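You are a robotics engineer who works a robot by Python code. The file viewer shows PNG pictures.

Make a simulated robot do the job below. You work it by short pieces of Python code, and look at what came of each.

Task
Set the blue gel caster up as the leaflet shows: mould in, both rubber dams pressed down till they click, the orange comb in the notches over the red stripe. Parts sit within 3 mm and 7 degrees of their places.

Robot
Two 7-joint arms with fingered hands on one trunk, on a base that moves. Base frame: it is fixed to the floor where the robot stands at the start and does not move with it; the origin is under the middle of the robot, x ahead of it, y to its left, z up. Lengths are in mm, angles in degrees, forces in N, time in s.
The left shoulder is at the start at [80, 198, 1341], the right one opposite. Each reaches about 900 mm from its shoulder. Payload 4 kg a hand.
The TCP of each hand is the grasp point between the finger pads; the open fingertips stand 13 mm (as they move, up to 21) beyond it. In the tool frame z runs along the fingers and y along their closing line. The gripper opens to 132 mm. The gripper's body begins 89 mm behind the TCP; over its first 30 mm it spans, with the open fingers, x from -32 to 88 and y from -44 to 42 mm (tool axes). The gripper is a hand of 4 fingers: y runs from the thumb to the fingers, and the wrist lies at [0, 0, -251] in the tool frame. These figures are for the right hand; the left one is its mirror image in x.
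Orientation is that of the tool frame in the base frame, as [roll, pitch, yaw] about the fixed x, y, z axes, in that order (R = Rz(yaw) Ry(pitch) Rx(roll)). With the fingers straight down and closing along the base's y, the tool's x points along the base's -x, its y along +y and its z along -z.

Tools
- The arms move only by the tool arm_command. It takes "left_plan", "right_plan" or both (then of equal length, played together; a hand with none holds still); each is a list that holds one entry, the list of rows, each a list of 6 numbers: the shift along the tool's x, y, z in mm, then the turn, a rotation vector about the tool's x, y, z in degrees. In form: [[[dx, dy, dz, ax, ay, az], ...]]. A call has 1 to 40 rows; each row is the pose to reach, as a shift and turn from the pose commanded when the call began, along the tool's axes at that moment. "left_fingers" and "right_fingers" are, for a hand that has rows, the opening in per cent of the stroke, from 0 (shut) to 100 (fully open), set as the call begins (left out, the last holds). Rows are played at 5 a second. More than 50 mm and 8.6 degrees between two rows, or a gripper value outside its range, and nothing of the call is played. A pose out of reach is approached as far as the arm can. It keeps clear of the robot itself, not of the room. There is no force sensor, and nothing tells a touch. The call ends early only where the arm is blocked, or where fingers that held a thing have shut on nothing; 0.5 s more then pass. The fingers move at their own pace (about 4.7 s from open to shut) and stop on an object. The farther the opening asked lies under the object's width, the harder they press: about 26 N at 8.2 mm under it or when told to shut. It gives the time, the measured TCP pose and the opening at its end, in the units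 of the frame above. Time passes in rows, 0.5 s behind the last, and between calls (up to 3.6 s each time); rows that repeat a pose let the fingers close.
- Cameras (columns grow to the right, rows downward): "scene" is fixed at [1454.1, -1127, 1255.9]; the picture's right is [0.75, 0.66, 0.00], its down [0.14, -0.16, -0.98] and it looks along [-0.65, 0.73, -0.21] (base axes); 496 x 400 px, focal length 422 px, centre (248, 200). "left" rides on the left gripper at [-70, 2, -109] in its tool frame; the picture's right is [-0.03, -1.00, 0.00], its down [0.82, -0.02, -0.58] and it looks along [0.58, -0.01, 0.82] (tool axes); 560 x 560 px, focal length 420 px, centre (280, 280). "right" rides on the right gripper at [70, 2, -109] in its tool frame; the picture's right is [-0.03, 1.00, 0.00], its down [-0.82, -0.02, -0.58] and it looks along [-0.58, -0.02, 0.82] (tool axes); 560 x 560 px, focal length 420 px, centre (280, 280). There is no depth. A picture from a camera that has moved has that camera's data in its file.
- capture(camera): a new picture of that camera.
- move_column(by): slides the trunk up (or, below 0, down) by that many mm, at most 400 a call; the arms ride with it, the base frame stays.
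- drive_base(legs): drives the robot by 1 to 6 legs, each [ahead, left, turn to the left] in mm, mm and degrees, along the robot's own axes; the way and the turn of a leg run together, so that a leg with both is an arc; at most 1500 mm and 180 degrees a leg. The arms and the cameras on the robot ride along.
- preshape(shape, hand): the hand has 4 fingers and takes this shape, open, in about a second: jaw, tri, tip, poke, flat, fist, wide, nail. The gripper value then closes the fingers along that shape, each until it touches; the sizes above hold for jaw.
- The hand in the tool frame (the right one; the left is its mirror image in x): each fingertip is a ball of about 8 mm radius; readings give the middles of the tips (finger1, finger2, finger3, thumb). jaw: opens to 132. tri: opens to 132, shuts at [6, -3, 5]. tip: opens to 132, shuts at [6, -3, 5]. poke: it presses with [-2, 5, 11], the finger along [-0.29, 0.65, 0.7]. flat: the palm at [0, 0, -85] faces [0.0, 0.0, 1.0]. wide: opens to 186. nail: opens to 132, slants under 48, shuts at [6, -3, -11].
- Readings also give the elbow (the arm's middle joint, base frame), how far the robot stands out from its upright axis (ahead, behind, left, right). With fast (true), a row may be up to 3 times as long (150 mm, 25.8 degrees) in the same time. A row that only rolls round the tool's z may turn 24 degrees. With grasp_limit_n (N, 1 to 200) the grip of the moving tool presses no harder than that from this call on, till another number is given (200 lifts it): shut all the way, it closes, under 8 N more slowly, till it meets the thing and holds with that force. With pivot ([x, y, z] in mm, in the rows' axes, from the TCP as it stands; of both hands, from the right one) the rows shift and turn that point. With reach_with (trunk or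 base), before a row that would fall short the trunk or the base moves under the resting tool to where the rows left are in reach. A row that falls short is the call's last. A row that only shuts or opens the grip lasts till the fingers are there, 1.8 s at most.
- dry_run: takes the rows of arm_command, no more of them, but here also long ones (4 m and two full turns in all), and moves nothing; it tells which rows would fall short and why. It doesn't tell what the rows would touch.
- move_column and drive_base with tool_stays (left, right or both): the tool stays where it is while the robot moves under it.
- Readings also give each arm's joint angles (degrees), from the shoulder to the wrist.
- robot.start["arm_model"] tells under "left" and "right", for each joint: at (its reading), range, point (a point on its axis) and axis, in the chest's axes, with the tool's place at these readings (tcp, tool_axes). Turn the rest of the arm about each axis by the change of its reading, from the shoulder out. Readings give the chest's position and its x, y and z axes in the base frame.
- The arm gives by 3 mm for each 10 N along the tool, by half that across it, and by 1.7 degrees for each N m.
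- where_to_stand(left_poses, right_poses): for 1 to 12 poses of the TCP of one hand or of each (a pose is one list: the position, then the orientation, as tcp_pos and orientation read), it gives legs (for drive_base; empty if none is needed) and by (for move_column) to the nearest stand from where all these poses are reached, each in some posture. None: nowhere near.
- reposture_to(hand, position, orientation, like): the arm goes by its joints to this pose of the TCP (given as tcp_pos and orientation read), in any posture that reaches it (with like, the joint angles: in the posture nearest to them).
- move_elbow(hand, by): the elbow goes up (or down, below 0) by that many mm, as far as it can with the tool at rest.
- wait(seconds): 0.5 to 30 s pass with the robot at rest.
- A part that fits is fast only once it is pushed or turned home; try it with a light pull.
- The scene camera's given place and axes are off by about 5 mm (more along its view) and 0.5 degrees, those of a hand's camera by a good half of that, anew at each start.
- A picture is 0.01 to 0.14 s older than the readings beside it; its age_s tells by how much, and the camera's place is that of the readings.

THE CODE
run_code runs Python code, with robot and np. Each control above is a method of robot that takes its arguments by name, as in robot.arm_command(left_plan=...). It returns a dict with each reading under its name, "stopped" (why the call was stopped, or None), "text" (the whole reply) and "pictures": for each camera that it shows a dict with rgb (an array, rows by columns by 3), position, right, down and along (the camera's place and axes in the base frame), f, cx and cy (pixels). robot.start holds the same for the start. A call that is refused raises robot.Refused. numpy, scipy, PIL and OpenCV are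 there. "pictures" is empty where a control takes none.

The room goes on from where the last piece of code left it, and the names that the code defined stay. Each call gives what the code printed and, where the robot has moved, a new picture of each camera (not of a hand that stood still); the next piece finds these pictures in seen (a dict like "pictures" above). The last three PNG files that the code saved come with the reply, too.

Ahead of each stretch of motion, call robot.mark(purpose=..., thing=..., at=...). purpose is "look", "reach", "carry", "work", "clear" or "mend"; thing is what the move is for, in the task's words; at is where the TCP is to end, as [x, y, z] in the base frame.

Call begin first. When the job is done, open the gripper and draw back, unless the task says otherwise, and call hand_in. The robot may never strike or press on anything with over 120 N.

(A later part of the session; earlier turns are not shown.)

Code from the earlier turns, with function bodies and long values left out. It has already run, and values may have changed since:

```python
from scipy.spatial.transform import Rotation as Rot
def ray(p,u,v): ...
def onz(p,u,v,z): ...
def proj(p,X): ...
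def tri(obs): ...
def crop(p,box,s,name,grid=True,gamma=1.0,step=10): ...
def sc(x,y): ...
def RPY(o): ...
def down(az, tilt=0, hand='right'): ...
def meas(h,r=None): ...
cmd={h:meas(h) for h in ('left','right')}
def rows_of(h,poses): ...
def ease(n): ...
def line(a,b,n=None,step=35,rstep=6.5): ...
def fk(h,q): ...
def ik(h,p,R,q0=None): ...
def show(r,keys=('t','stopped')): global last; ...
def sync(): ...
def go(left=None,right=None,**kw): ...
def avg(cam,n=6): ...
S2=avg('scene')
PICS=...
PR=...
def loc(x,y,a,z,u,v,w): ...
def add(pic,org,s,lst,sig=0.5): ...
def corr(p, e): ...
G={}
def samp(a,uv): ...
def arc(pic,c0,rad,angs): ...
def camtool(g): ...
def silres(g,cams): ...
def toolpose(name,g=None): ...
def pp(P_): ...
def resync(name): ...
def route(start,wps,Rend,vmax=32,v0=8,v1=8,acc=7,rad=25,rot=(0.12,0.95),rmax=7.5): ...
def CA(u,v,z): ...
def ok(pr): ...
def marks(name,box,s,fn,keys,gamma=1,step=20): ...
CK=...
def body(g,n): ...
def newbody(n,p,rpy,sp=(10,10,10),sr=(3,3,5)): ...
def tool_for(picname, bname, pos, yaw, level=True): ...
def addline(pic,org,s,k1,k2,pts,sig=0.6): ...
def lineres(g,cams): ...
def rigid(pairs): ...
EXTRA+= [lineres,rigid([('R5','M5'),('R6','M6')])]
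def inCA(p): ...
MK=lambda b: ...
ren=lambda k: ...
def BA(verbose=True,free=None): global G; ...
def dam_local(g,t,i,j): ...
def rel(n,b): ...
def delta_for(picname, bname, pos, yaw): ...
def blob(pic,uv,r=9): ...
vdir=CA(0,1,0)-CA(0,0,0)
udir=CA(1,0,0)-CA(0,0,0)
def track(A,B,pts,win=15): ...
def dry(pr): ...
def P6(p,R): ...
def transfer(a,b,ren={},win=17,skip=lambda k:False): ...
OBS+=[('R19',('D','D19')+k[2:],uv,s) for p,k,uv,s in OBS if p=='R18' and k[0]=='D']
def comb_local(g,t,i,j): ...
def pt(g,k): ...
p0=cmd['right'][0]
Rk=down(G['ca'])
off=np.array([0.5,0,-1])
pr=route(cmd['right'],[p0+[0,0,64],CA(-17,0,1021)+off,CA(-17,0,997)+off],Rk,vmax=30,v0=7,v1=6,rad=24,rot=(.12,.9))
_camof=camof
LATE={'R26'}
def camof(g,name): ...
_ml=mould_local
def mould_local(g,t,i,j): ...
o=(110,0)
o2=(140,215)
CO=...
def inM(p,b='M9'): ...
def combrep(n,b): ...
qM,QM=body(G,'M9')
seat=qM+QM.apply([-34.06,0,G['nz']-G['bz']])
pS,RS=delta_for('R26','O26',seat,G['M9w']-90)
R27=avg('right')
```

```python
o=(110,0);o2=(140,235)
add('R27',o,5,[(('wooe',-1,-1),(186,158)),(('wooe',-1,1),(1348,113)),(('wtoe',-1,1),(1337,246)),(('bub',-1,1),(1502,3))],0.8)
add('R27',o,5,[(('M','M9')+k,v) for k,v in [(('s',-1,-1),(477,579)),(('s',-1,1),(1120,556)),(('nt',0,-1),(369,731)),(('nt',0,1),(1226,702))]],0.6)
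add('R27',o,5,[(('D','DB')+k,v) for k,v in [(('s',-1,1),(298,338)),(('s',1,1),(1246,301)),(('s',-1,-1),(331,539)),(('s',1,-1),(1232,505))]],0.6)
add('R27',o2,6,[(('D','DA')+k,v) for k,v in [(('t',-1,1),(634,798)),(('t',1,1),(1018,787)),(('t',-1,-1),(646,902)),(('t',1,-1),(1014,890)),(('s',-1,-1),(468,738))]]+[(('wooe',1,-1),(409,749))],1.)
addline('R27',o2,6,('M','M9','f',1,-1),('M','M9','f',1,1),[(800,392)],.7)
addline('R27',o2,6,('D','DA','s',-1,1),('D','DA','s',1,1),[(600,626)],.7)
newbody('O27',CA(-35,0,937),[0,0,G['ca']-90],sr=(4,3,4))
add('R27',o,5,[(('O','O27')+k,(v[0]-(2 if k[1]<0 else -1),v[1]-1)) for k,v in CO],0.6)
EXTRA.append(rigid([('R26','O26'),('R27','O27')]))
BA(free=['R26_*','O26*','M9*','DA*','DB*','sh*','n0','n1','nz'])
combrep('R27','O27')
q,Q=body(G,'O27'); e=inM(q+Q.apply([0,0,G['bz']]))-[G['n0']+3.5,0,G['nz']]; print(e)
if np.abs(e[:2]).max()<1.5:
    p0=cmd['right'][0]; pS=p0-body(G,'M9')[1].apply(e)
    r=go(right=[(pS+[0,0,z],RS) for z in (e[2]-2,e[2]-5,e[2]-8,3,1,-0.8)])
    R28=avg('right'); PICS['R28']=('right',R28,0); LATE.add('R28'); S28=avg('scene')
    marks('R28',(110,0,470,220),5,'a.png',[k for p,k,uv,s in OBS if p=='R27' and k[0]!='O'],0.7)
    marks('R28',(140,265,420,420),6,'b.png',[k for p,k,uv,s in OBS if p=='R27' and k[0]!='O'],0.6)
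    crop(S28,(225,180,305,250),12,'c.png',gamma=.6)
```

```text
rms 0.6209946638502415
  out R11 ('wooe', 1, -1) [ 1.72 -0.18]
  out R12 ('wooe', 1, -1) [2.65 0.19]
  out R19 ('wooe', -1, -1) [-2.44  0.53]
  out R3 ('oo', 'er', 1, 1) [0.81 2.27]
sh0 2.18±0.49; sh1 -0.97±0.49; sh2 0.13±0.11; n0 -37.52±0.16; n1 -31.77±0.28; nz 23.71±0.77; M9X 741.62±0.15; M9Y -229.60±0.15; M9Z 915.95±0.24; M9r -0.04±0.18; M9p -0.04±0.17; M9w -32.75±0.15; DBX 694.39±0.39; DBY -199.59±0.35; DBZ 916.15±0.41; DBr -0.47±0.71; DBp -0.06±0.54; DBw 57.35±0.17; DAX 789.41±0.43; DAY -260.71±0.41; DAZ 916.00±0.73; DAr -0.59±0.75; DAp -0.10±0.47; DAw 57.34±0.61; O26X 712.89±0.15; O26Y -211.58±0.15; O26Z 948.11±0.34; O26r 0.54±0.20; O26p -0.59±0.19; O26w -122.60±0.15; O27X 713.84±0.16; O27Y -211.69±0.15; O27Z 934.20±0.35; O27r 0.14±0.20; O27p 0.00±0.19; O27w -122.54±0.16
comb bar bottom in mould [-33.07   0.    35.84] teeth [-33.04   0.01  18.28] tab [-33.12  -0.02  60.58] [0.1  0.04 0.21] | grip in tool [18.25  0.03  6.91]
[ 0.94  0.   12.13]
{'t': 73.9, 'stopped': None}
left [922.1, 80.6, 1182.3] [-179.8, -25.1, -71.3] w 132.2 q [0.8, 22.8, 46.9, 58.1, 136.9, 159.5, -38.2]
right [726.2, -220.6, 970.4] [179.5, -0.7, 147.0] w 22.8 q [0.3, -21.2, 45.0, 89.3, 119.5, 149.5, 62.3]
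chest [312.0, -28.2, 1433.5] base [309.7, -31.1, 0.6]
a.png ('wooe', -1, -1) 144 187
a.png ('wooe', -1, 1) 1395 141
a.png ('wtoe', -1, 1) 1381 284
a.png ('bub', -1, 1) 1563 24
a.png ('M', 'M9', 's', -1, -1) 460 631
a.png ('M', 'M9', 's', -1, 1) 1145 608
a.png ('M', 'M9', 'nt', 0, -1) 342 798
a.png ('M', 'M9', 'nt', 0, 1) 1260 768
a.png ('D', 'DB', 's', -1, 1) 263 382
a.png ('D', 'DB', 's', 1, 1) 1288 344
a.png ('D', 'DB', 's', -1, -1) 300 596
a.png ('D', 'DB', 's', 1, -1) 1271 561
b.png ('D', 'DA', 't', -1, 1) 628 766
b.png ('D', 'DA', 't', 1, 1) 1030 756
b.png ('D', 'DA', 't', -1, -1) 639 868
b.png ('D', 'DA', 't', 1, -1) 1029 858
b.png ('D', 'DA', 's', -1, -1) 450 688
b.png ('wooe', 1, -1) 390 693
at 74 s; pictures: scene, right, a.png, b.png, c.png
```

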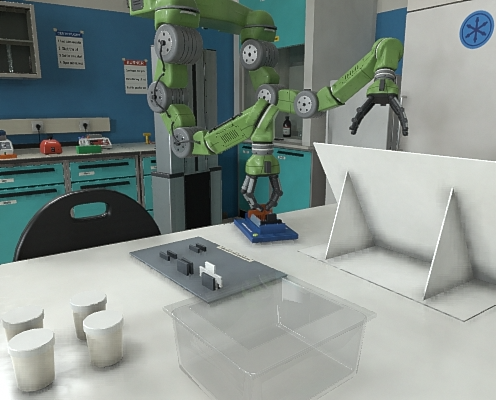

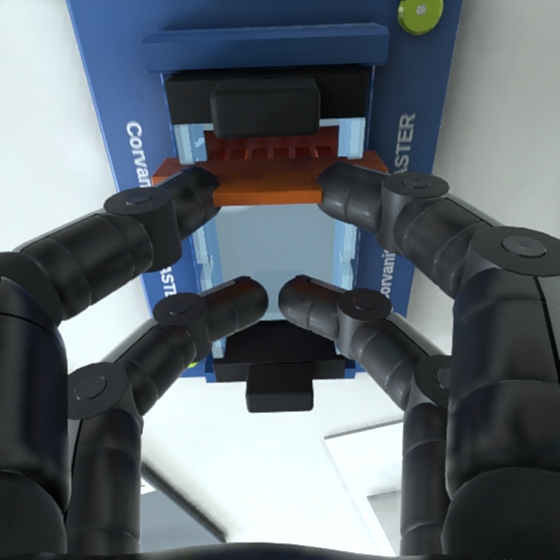

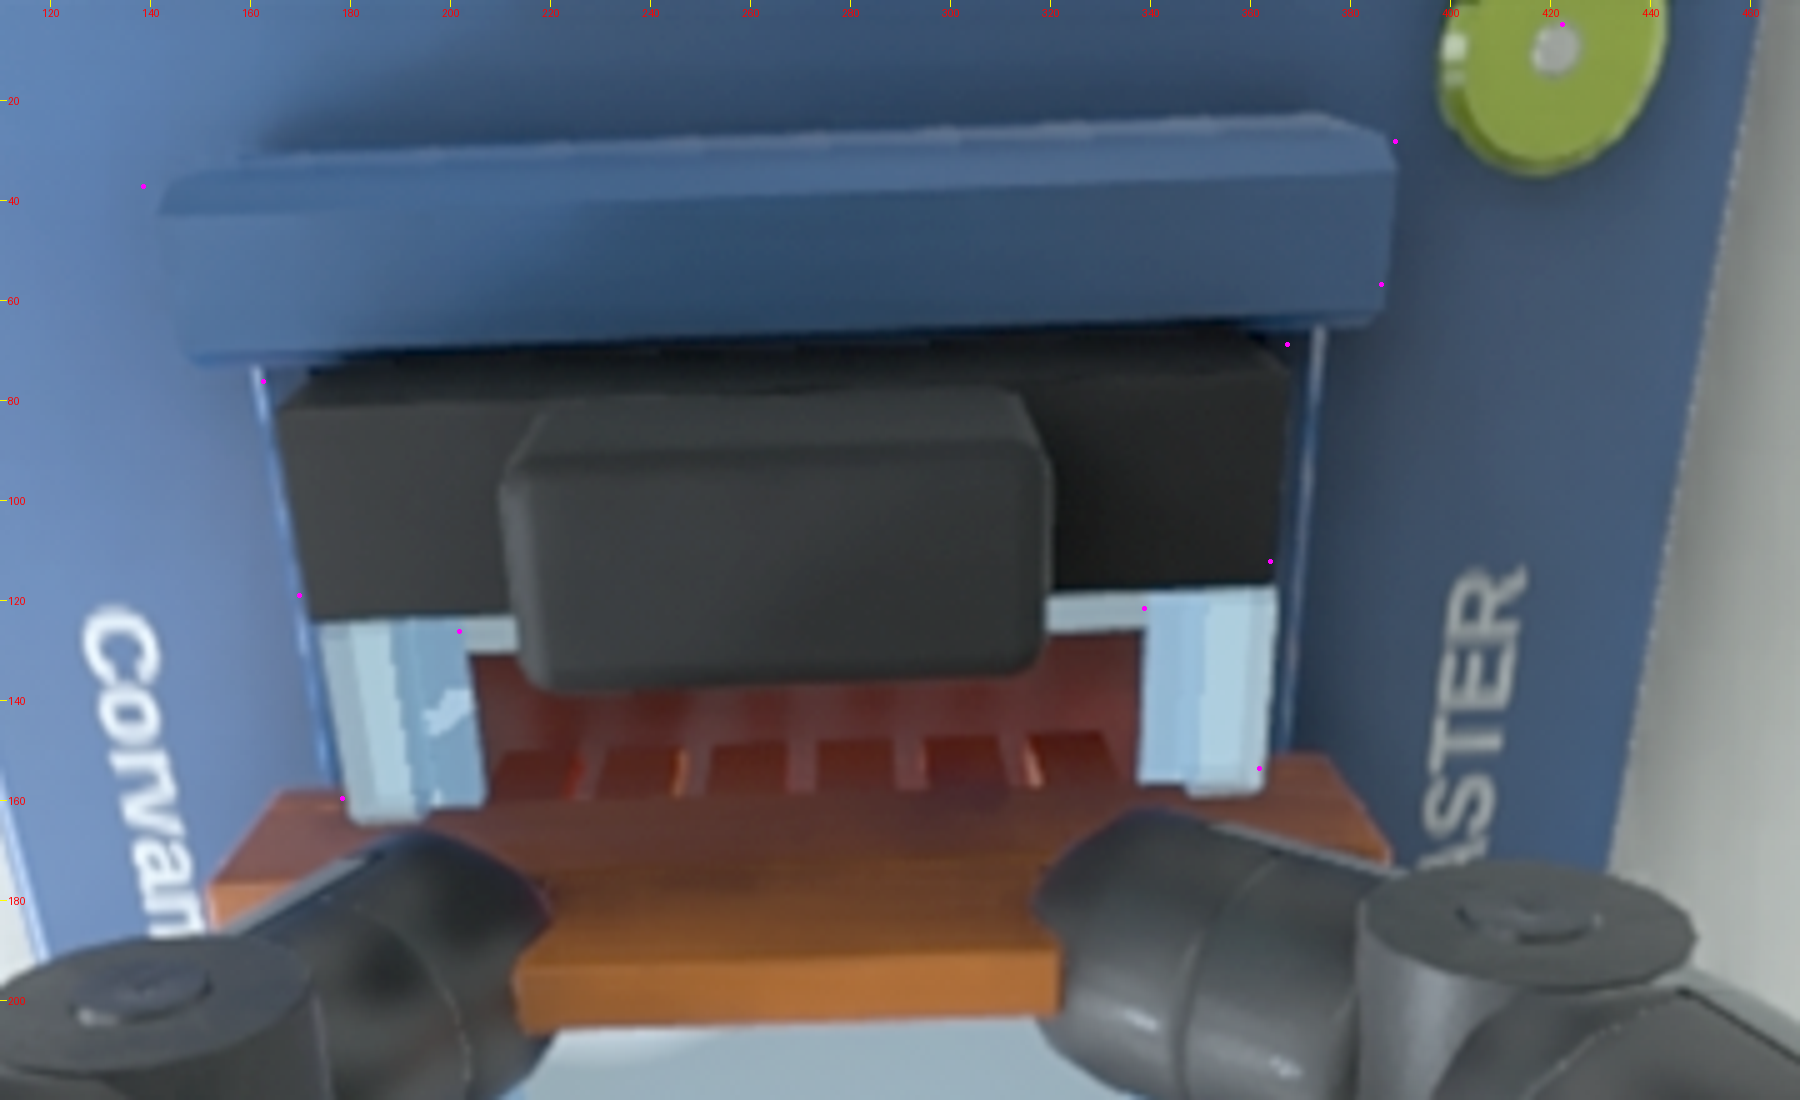

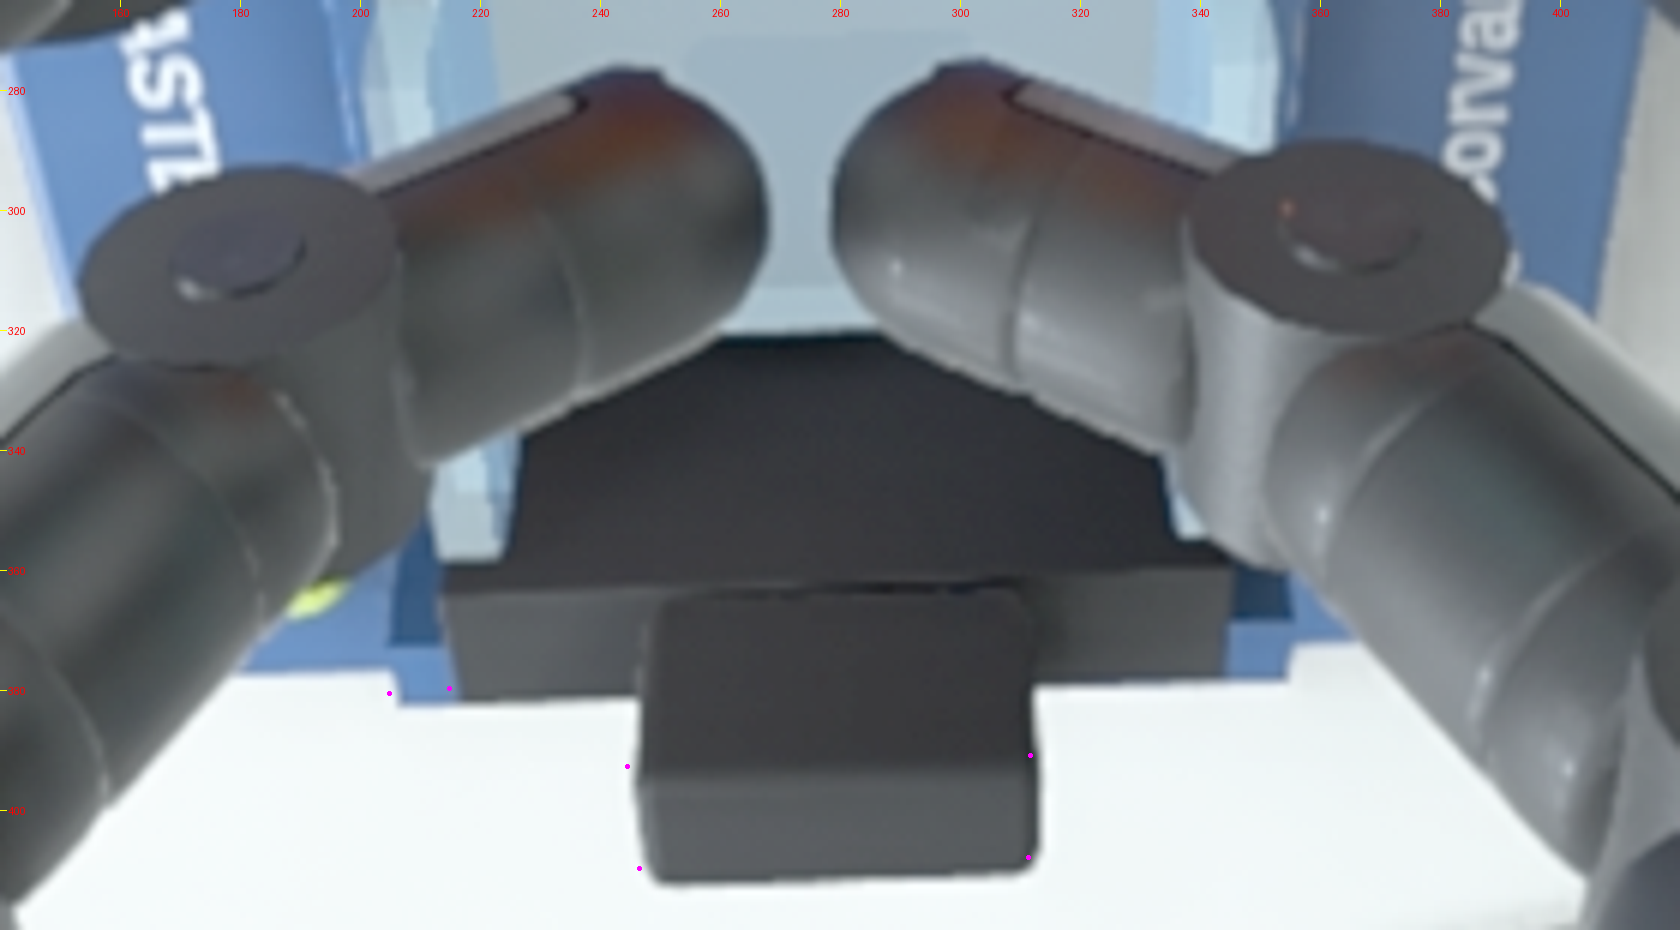

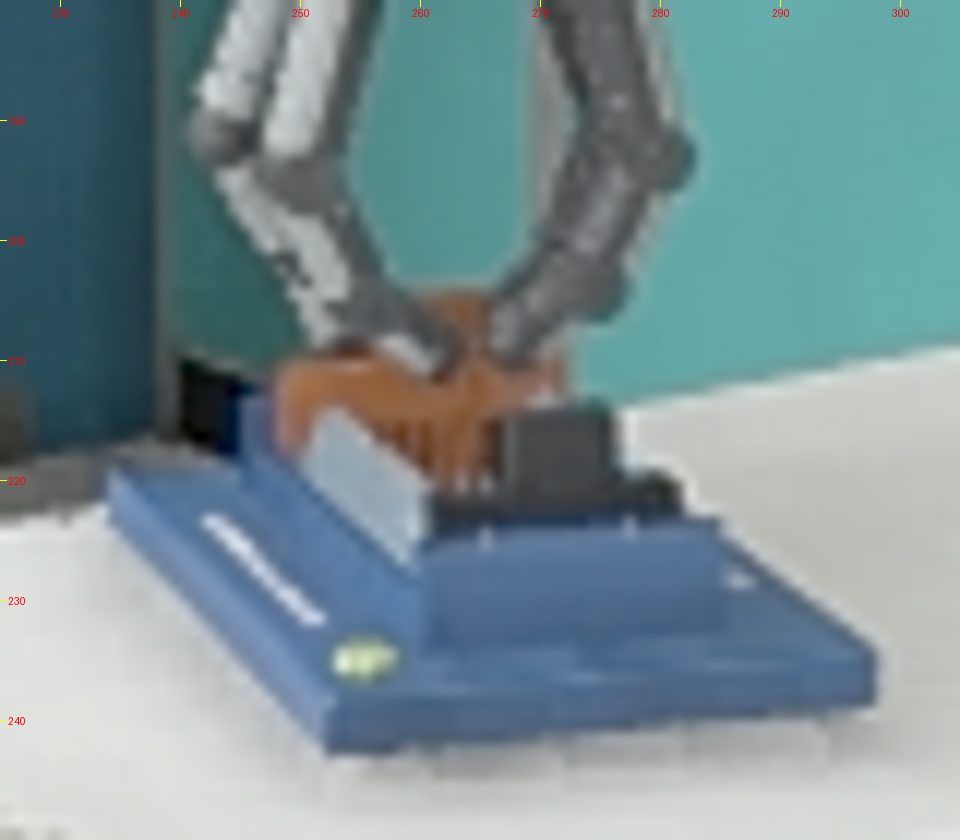

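```python
o=(110,0);o2=(140,265)
add('R28',o,5,[(('wooe',-1,-1),(157,217)),(('wooe',-1,1),(1398,169)),(('wtoe',-1,1),(1384,312)),(('bub',-1,1),(1556,50))],0.8)
add('R28',o,5,[(('M','M9')+k,v) for k,v in [(('s',-1,-1),(468,655)),(('s',-1,1),(1146,629)),(('nt',0,-1),(352,824)),(('nt',0,1),(1263,793))]],0.6)
add('R28',o,5,[(('D','DB')+k,v) for k,v in [(('s',-1,1),(276,411)),(('s',1,1),(1289,371)),(('s',-1,-1),(311,622)),(('s',1,-1),(1273,584))]],0.6)
add('R28',o2,6,[(('D','DA')+k,v) for k,v in [(('s',-1,-1),(457,703)),(('s',-1,1),(441,591)),(('s',1,1),(1235,567)),(('s',1,-1),(1224,681))]]+[(('wooe',1,-1),(399,708)),(('wooe',1,1),(1287,681)),(('wtoe',1,-1),(388,646)),(('wtoe',1,1),(1295,619)),(('M','M9','t',1,-1),(439,560))],.6)
newbody('O28',CA(-34,0,922),[0,0,G['ca']-90],sr=(4,3,4))
add('R28',o,5,[(('O','O28')+k,v) for k,v in [(('tab',1,-1),(514,968)),(('tab',1,1),(523,1033)),(('tab',-1,-1),(1063,950)),(('tab',-1,1),(1060,1015)),(('bar',1,-1),(204,887)),(('bar',-1,-1),(1392,847)),(('eo',1,-1),(278,793)),(('eo',-1,-1),(1325,754))]],0.6)
addline('R28',o,5,('O','O28','er',1,-1),('O','O28','er',-1,-1),[(600,798),(1080,784)],1)
BA(free=[]); combrep('R28','O28'); print(G['nz'],pp(toolpose('R27')),pp(toolpose('R28')))
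```

```text
rms 0.6166895619105751
  out R11 ('wooe', 1, -1) [ 1.72 -0.18]
  out R12 ('wooe', 1, -1) [2.65 0.19]
  out R19 ('wooe', -1, -1) [-2.44  0.53]
  out R3 ('oo', 'er', 1, 1) [0.81 2.27]
O28X 713.27±0.19; O28Y -211.98±0.18; O28Z 922.21±0.38; O28r 2.35±0.28; O28p 0.32±0.25; O28w -122.60±0.17
comb bar bottom in mould [-34.08  -0.64  23.84] teeth [-33.37  -0.53   6.29] tab [-35.07  -0.79  48.56] [2.31 0.35 0.15] | grip in tool [18.29 -0.05  6.86]
23.71141117432188 [ 729.06 -221.63  983.32  179.52   -0.28  147.14] [ 727.12 -221.22  971.09  179.51   -0.77  147.15]
at 74 s; pictures: none, as the robot has not moved
```

```python
p0,R_=cmd['right']; p1=p0+1.0*udir+0.5*vdir-[0,0,0.4]
pr=route((p1,R_),[p1+[0,0,30],p1+[0,0,72]],R_,vmax=20,v0=7,v1=8)
if ok([(p1,R_)]+pr):
    robot.mark(purpose='clear',thing='orange comb',at=pr[-1][0].tolist())
    r=go(right=[(p1,R_)]*3,right_fingers=36); print(r['right_fingertips'])
    if r['right_gripper_width']>34:
        r=go(right=pr,right_fingers=80)
```

```text
every row is in reach
{'t': 75.0, 'stopped': None}
left [922.1, 80.6, 1182.3] [-179.8, -25.1, -71.3] w 132.2 q [0.8, 22.8, 46.9, 58.1, 136.9, 159.5, -38.2]
right [727.1, -220.9, 970.7] [179.5, -0.7, 147.0] w 41.9 q [0.4, -20.8, 44.6, 89.2, 119.8, 149.1, 62.5]
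chest [312.0, -28.1, 1433.5] base [309.7, -31.1, 0.6]
[[18.2, 29.9, 6.3], [-17.8, 24.5, 3.7], [-18.4, -25.8, 3.5], [18.3, -30.7, 4.4]]
{'t': 76.5, 'stopped': None}
left [922.3, 80.7, 1182.3] [-179.8, -25.1, -71.3] w 132.2 q [0.8, 22.8, 46.8, 58.1, 136.9, 159.5, -38.3]
right [727.2, -220.2, 1042.7] [179.5, -0.7, 147.0] w 105.8 q [0.2, -34.5, 77.4, 72.6, 113.9, 156.1, 56.8]
chest [312.0, -28.1, 1433.5] base [309.7, -31.1, 0.6]
at 76 s; pictures: scene, right
```

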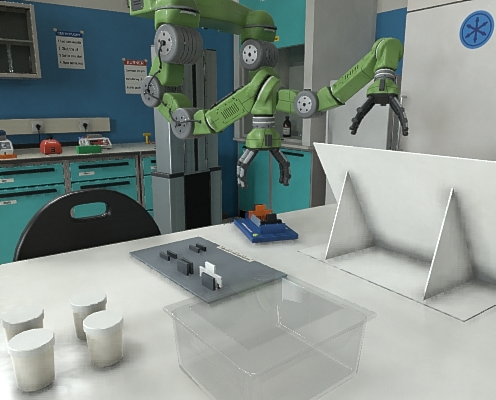

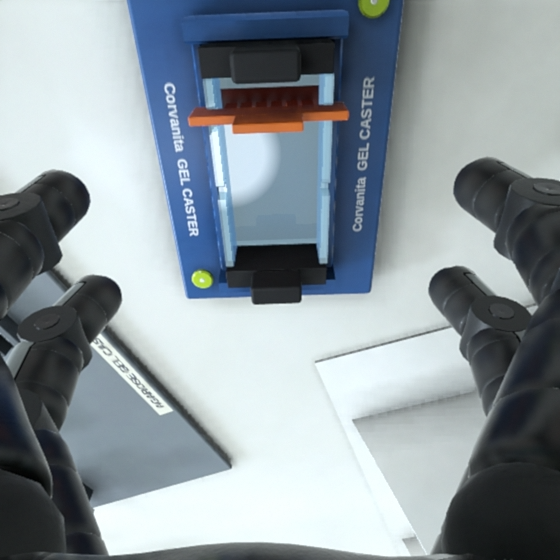

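```python
R29=avg('right'); PICS['R29']=('right',R29,0); LATE.add('R29'); S29=avg('scene')
marks('R29',(170,0,400,150),8,'a.png',[],0.7,step=10)
marks('R29',(175,225,385,315),8,'b.png',[],0.6,step=10)
crop(S29,(225,185,305,250),13,'c.png',gamma=.6)
print(track(S2,S29,[(211,270),(287,275),(130,253),(208,301),(314,144),(253,241),(297,237),(104,320),(376,315)],win=9))
```

```text
[[-0.16 -0.14]
 [-0.04  0.03]
 [ 0.03  0.  ]
 [-0.34  0.08]
 [-0.12 -0.15]
 [ 0.25 -0.32]
 [-0.3  -0.23]
 [-0.64  0.29]
 [-0.31  0.03]]
at 76 s; pictures: a.png, b.png, c.png
```

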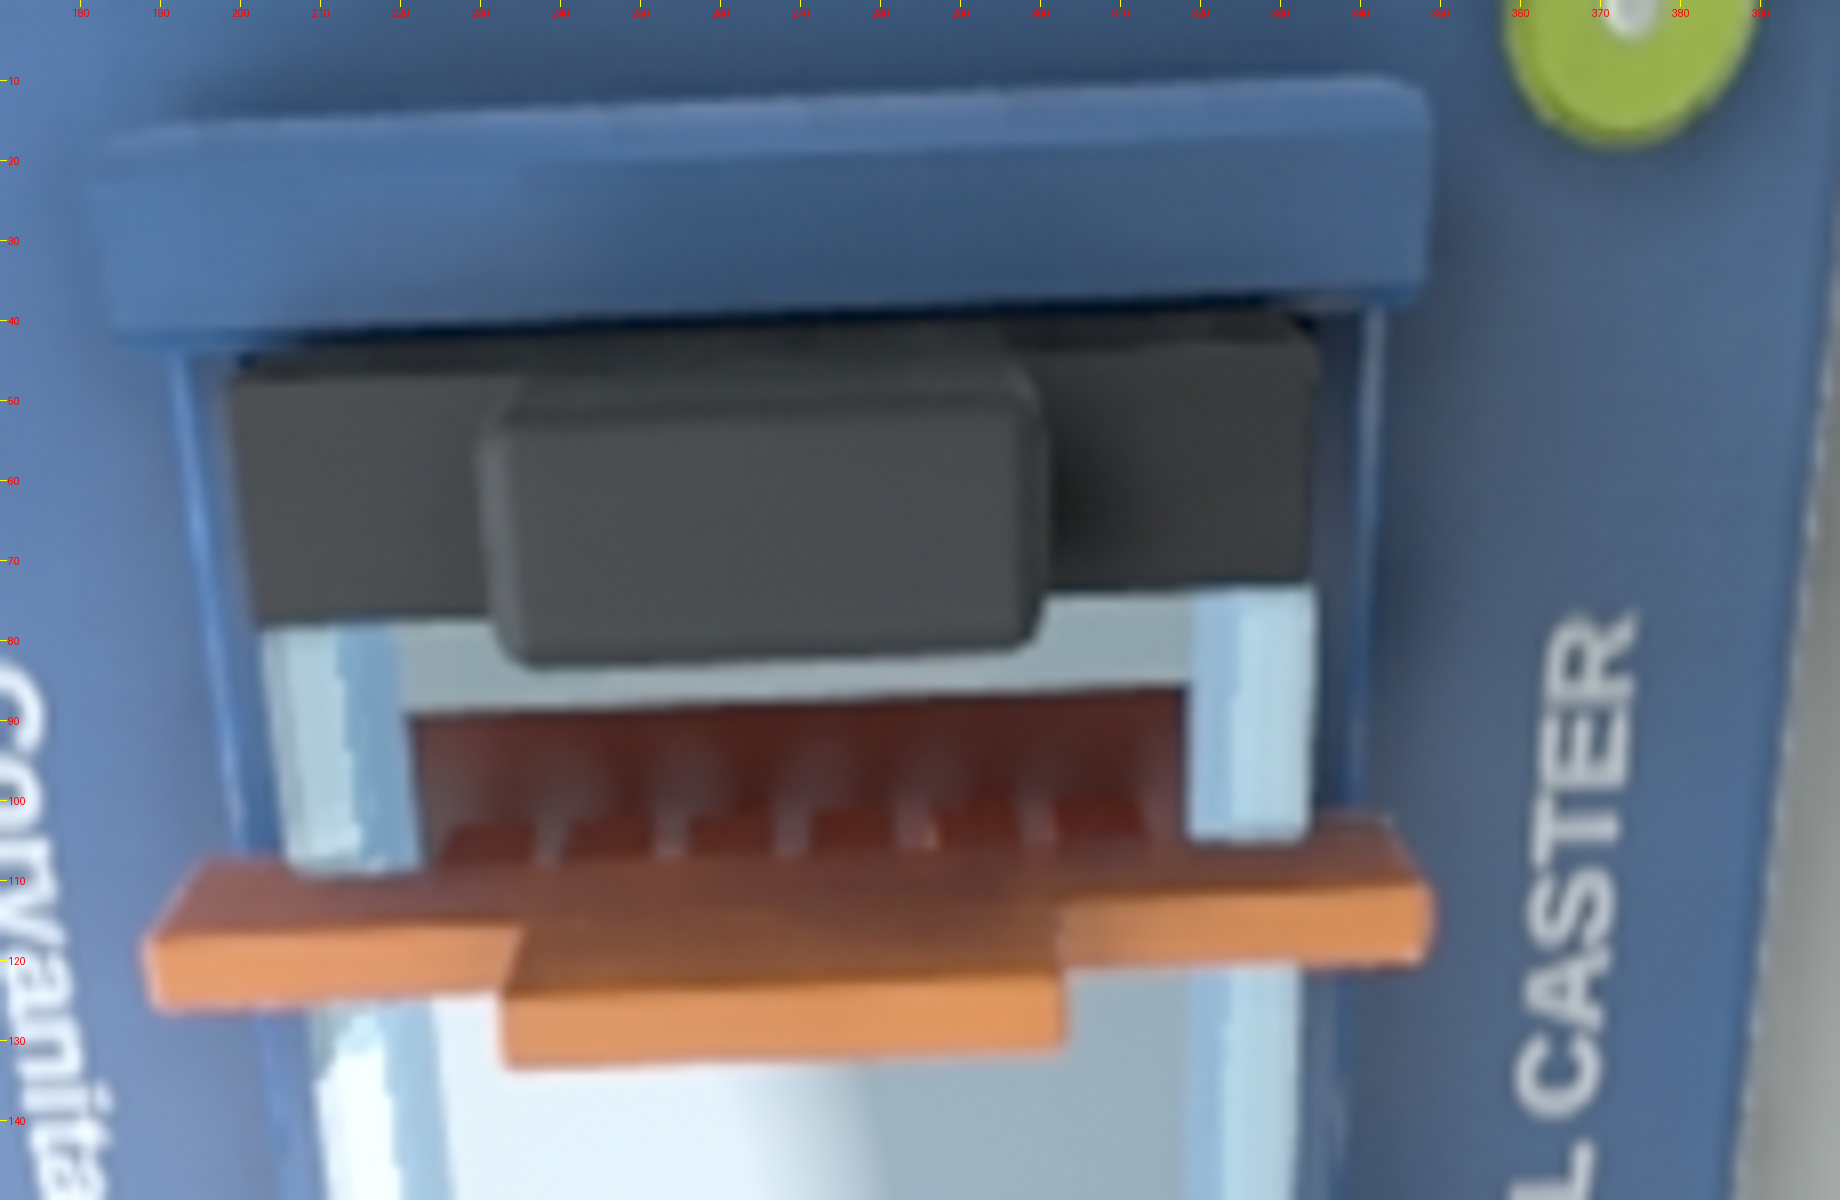

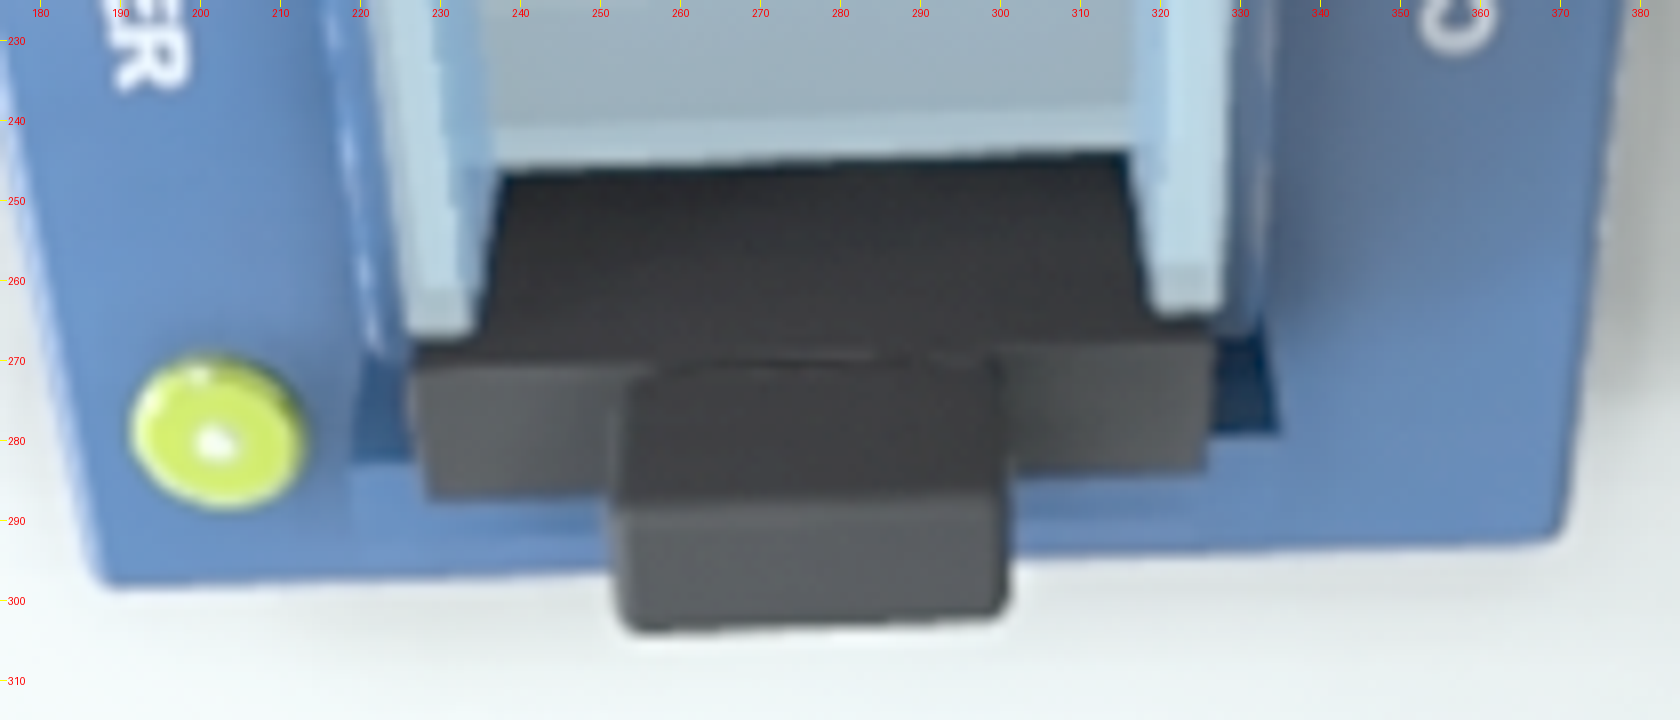

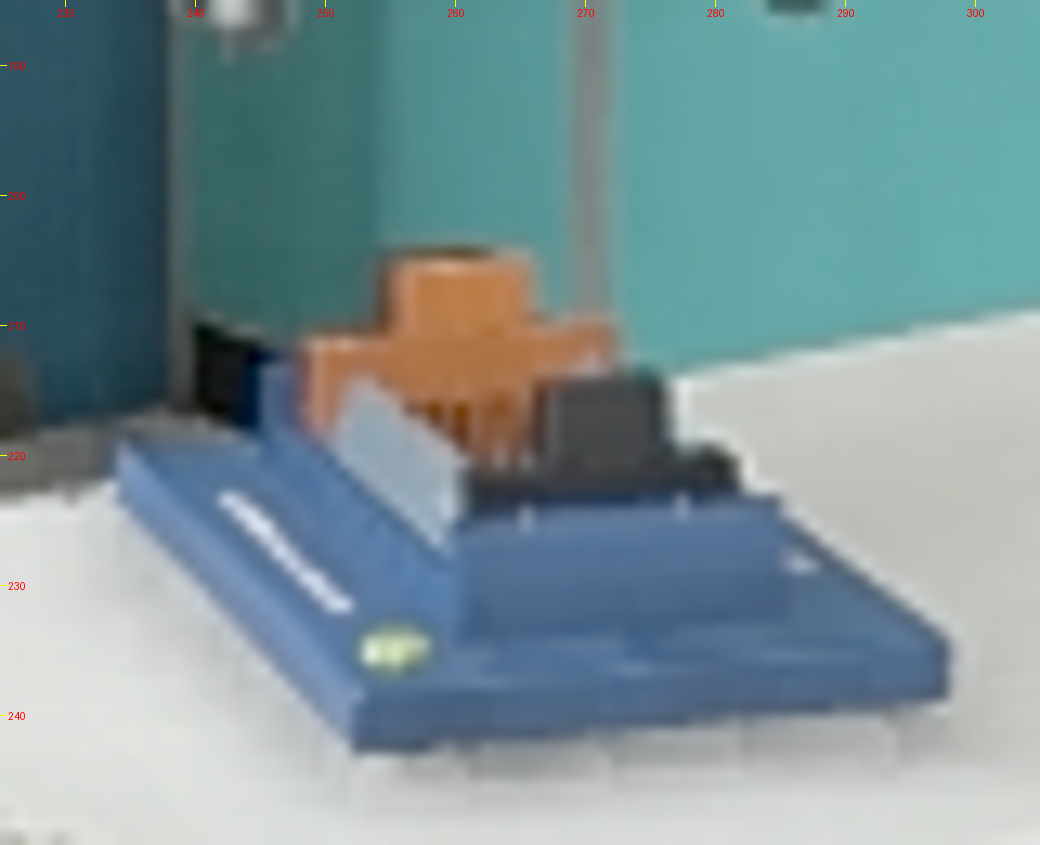

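```python
o=(170,0);o2=(175,225)
add('R29',o,8,[(('wooe',-1,-1),(86,185)),(('wooe',-1,1),(1436,128)),(('wtoe',-1,1),(1428,283)),(('bub',-1,1),(1631,10))],0.8)
add('R29',o,8,[(('M','M9')+k,v) for k,v in [(('s',-1,-1),(405,715)),(('s',-1,1),(1190,685)),(('nt',0,-1),(289,877)),(('nt',0,1),(1307,840))]],0.6)
add('R29',o,8,[(('D','DB')+k,v) for k,v in [(('s',-1,1),(224,384)),(('s',1,1),(1319,339)),(('s',-1,-1),(254,631)),(('s',1,-1),(1310,584))]],0.6)
add('R29',o2,8,[(('D','DA')+k,v) for k,v in [(('s',-1,-1),(427,502)),(('s',-1,1),(410,368)),(('s',1,1),(1215,340)),(('s',1,-1),(1209,472))]]+[(('wtoe',1,-1),(351,465)),(('wtoe',1,1),(1282,434)),(('M','M9','t',1,-1),(408,339)),(('M','M9','t',1,1),(1224,313)),(('M','M9','f',1,-1),(502,175)),(('M','M9','f',1,1),(1129,151)),(('bub',1,-1),(216,443)),(('pl',1,-1),(96,592)),(('pl',1,1),(1561,542))],.6)
newbody('O29',CA(-34,0,922),[0,0,G['ca']-90],sr=(6,3,4))
add('R29',o,8,[(('O','O29')+k,v) for k,v in [(('tab',1,-1),(498,996)),(('tab',1,1),(505,1074)),(('tab',-1,-1),(1067,973)),(('tab',-1,1),(1067,1051)),(('bar',1,-1),(140,939)),(('bar',1,1),(152,1014)),(('bar',-1,-1),(1435,883)),(('bar',-1,1),(1428,962)),(('eo',1,-1),(205,860)),(('eo',-1,-1),(1386,814))]],0.6)
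BA(free=['M9*','DA*','DB*']); combrep('R29','O29')
for b,a in (('M9',0),('DA',90),('DB',90)): print(b,inCA(body(G,b)[0]),body(G,b)[1].as_euler('xyz',degrees=True)-[0,0,G['ca']+a])
```

```text
rms 0.6173395663896115
  out R11 ('wooe', 1, -1) [ 1.72 -0.18]
  out R12 ('wooe', 1, -1) [2.65 0.19]
  out R19 ('wooe', -1, -1) [-2.44  0.53]
  out R3 ('oo', 'er', 1, 1) [0.81 2.27]
M9X 741.68±0.09; M9Y -229.63±0.09; M9Z 915.97±0.18; M9r -0.04±0.15; M9p -0.03±0.12; M9w -32.71±0.08; DBX 694.37±0.35; DBY -199.58±0.30; DBZ 916.10±0.25; DBr -0.46±0.67; DBp -0.04±0.49; DBw 57.40±0.12; DAX 789.17±0.34; DAY -260.45±0.29; DAZ 916.31±0.37; DAr -0.72±0.53; DAp -0.13±0.35; DAw 57.45±0.37; O29X 713.30±0.27; O29Y -211.99±0.25; O29Z 920.24±0.69; O29r 0.40±0.38; O29p 0.22±0.37; O29w -122.47±0.19
comb bar bottom in mould [-33.53  -0.58  21.85] teeth [-33.41  -0.5    4.29] tab [-33.69  -0.69  46.58] [0.37 0.26 0.24] | grip in tool [17.25 -1.81 80.13]
M9 [-0.01  0.39 -0.05] [-0.04 -0.03  0.01]
DA [56.6   0.12  0.3 ] [-0.72 -0.13  0.17]
DB [-56.06   0.09   0.09] [-0.46 -0.04  0.12]
at 76 s; pictures: none, as the robot has not moved
```

Request:
hand_in()

```text
Handed in.
```

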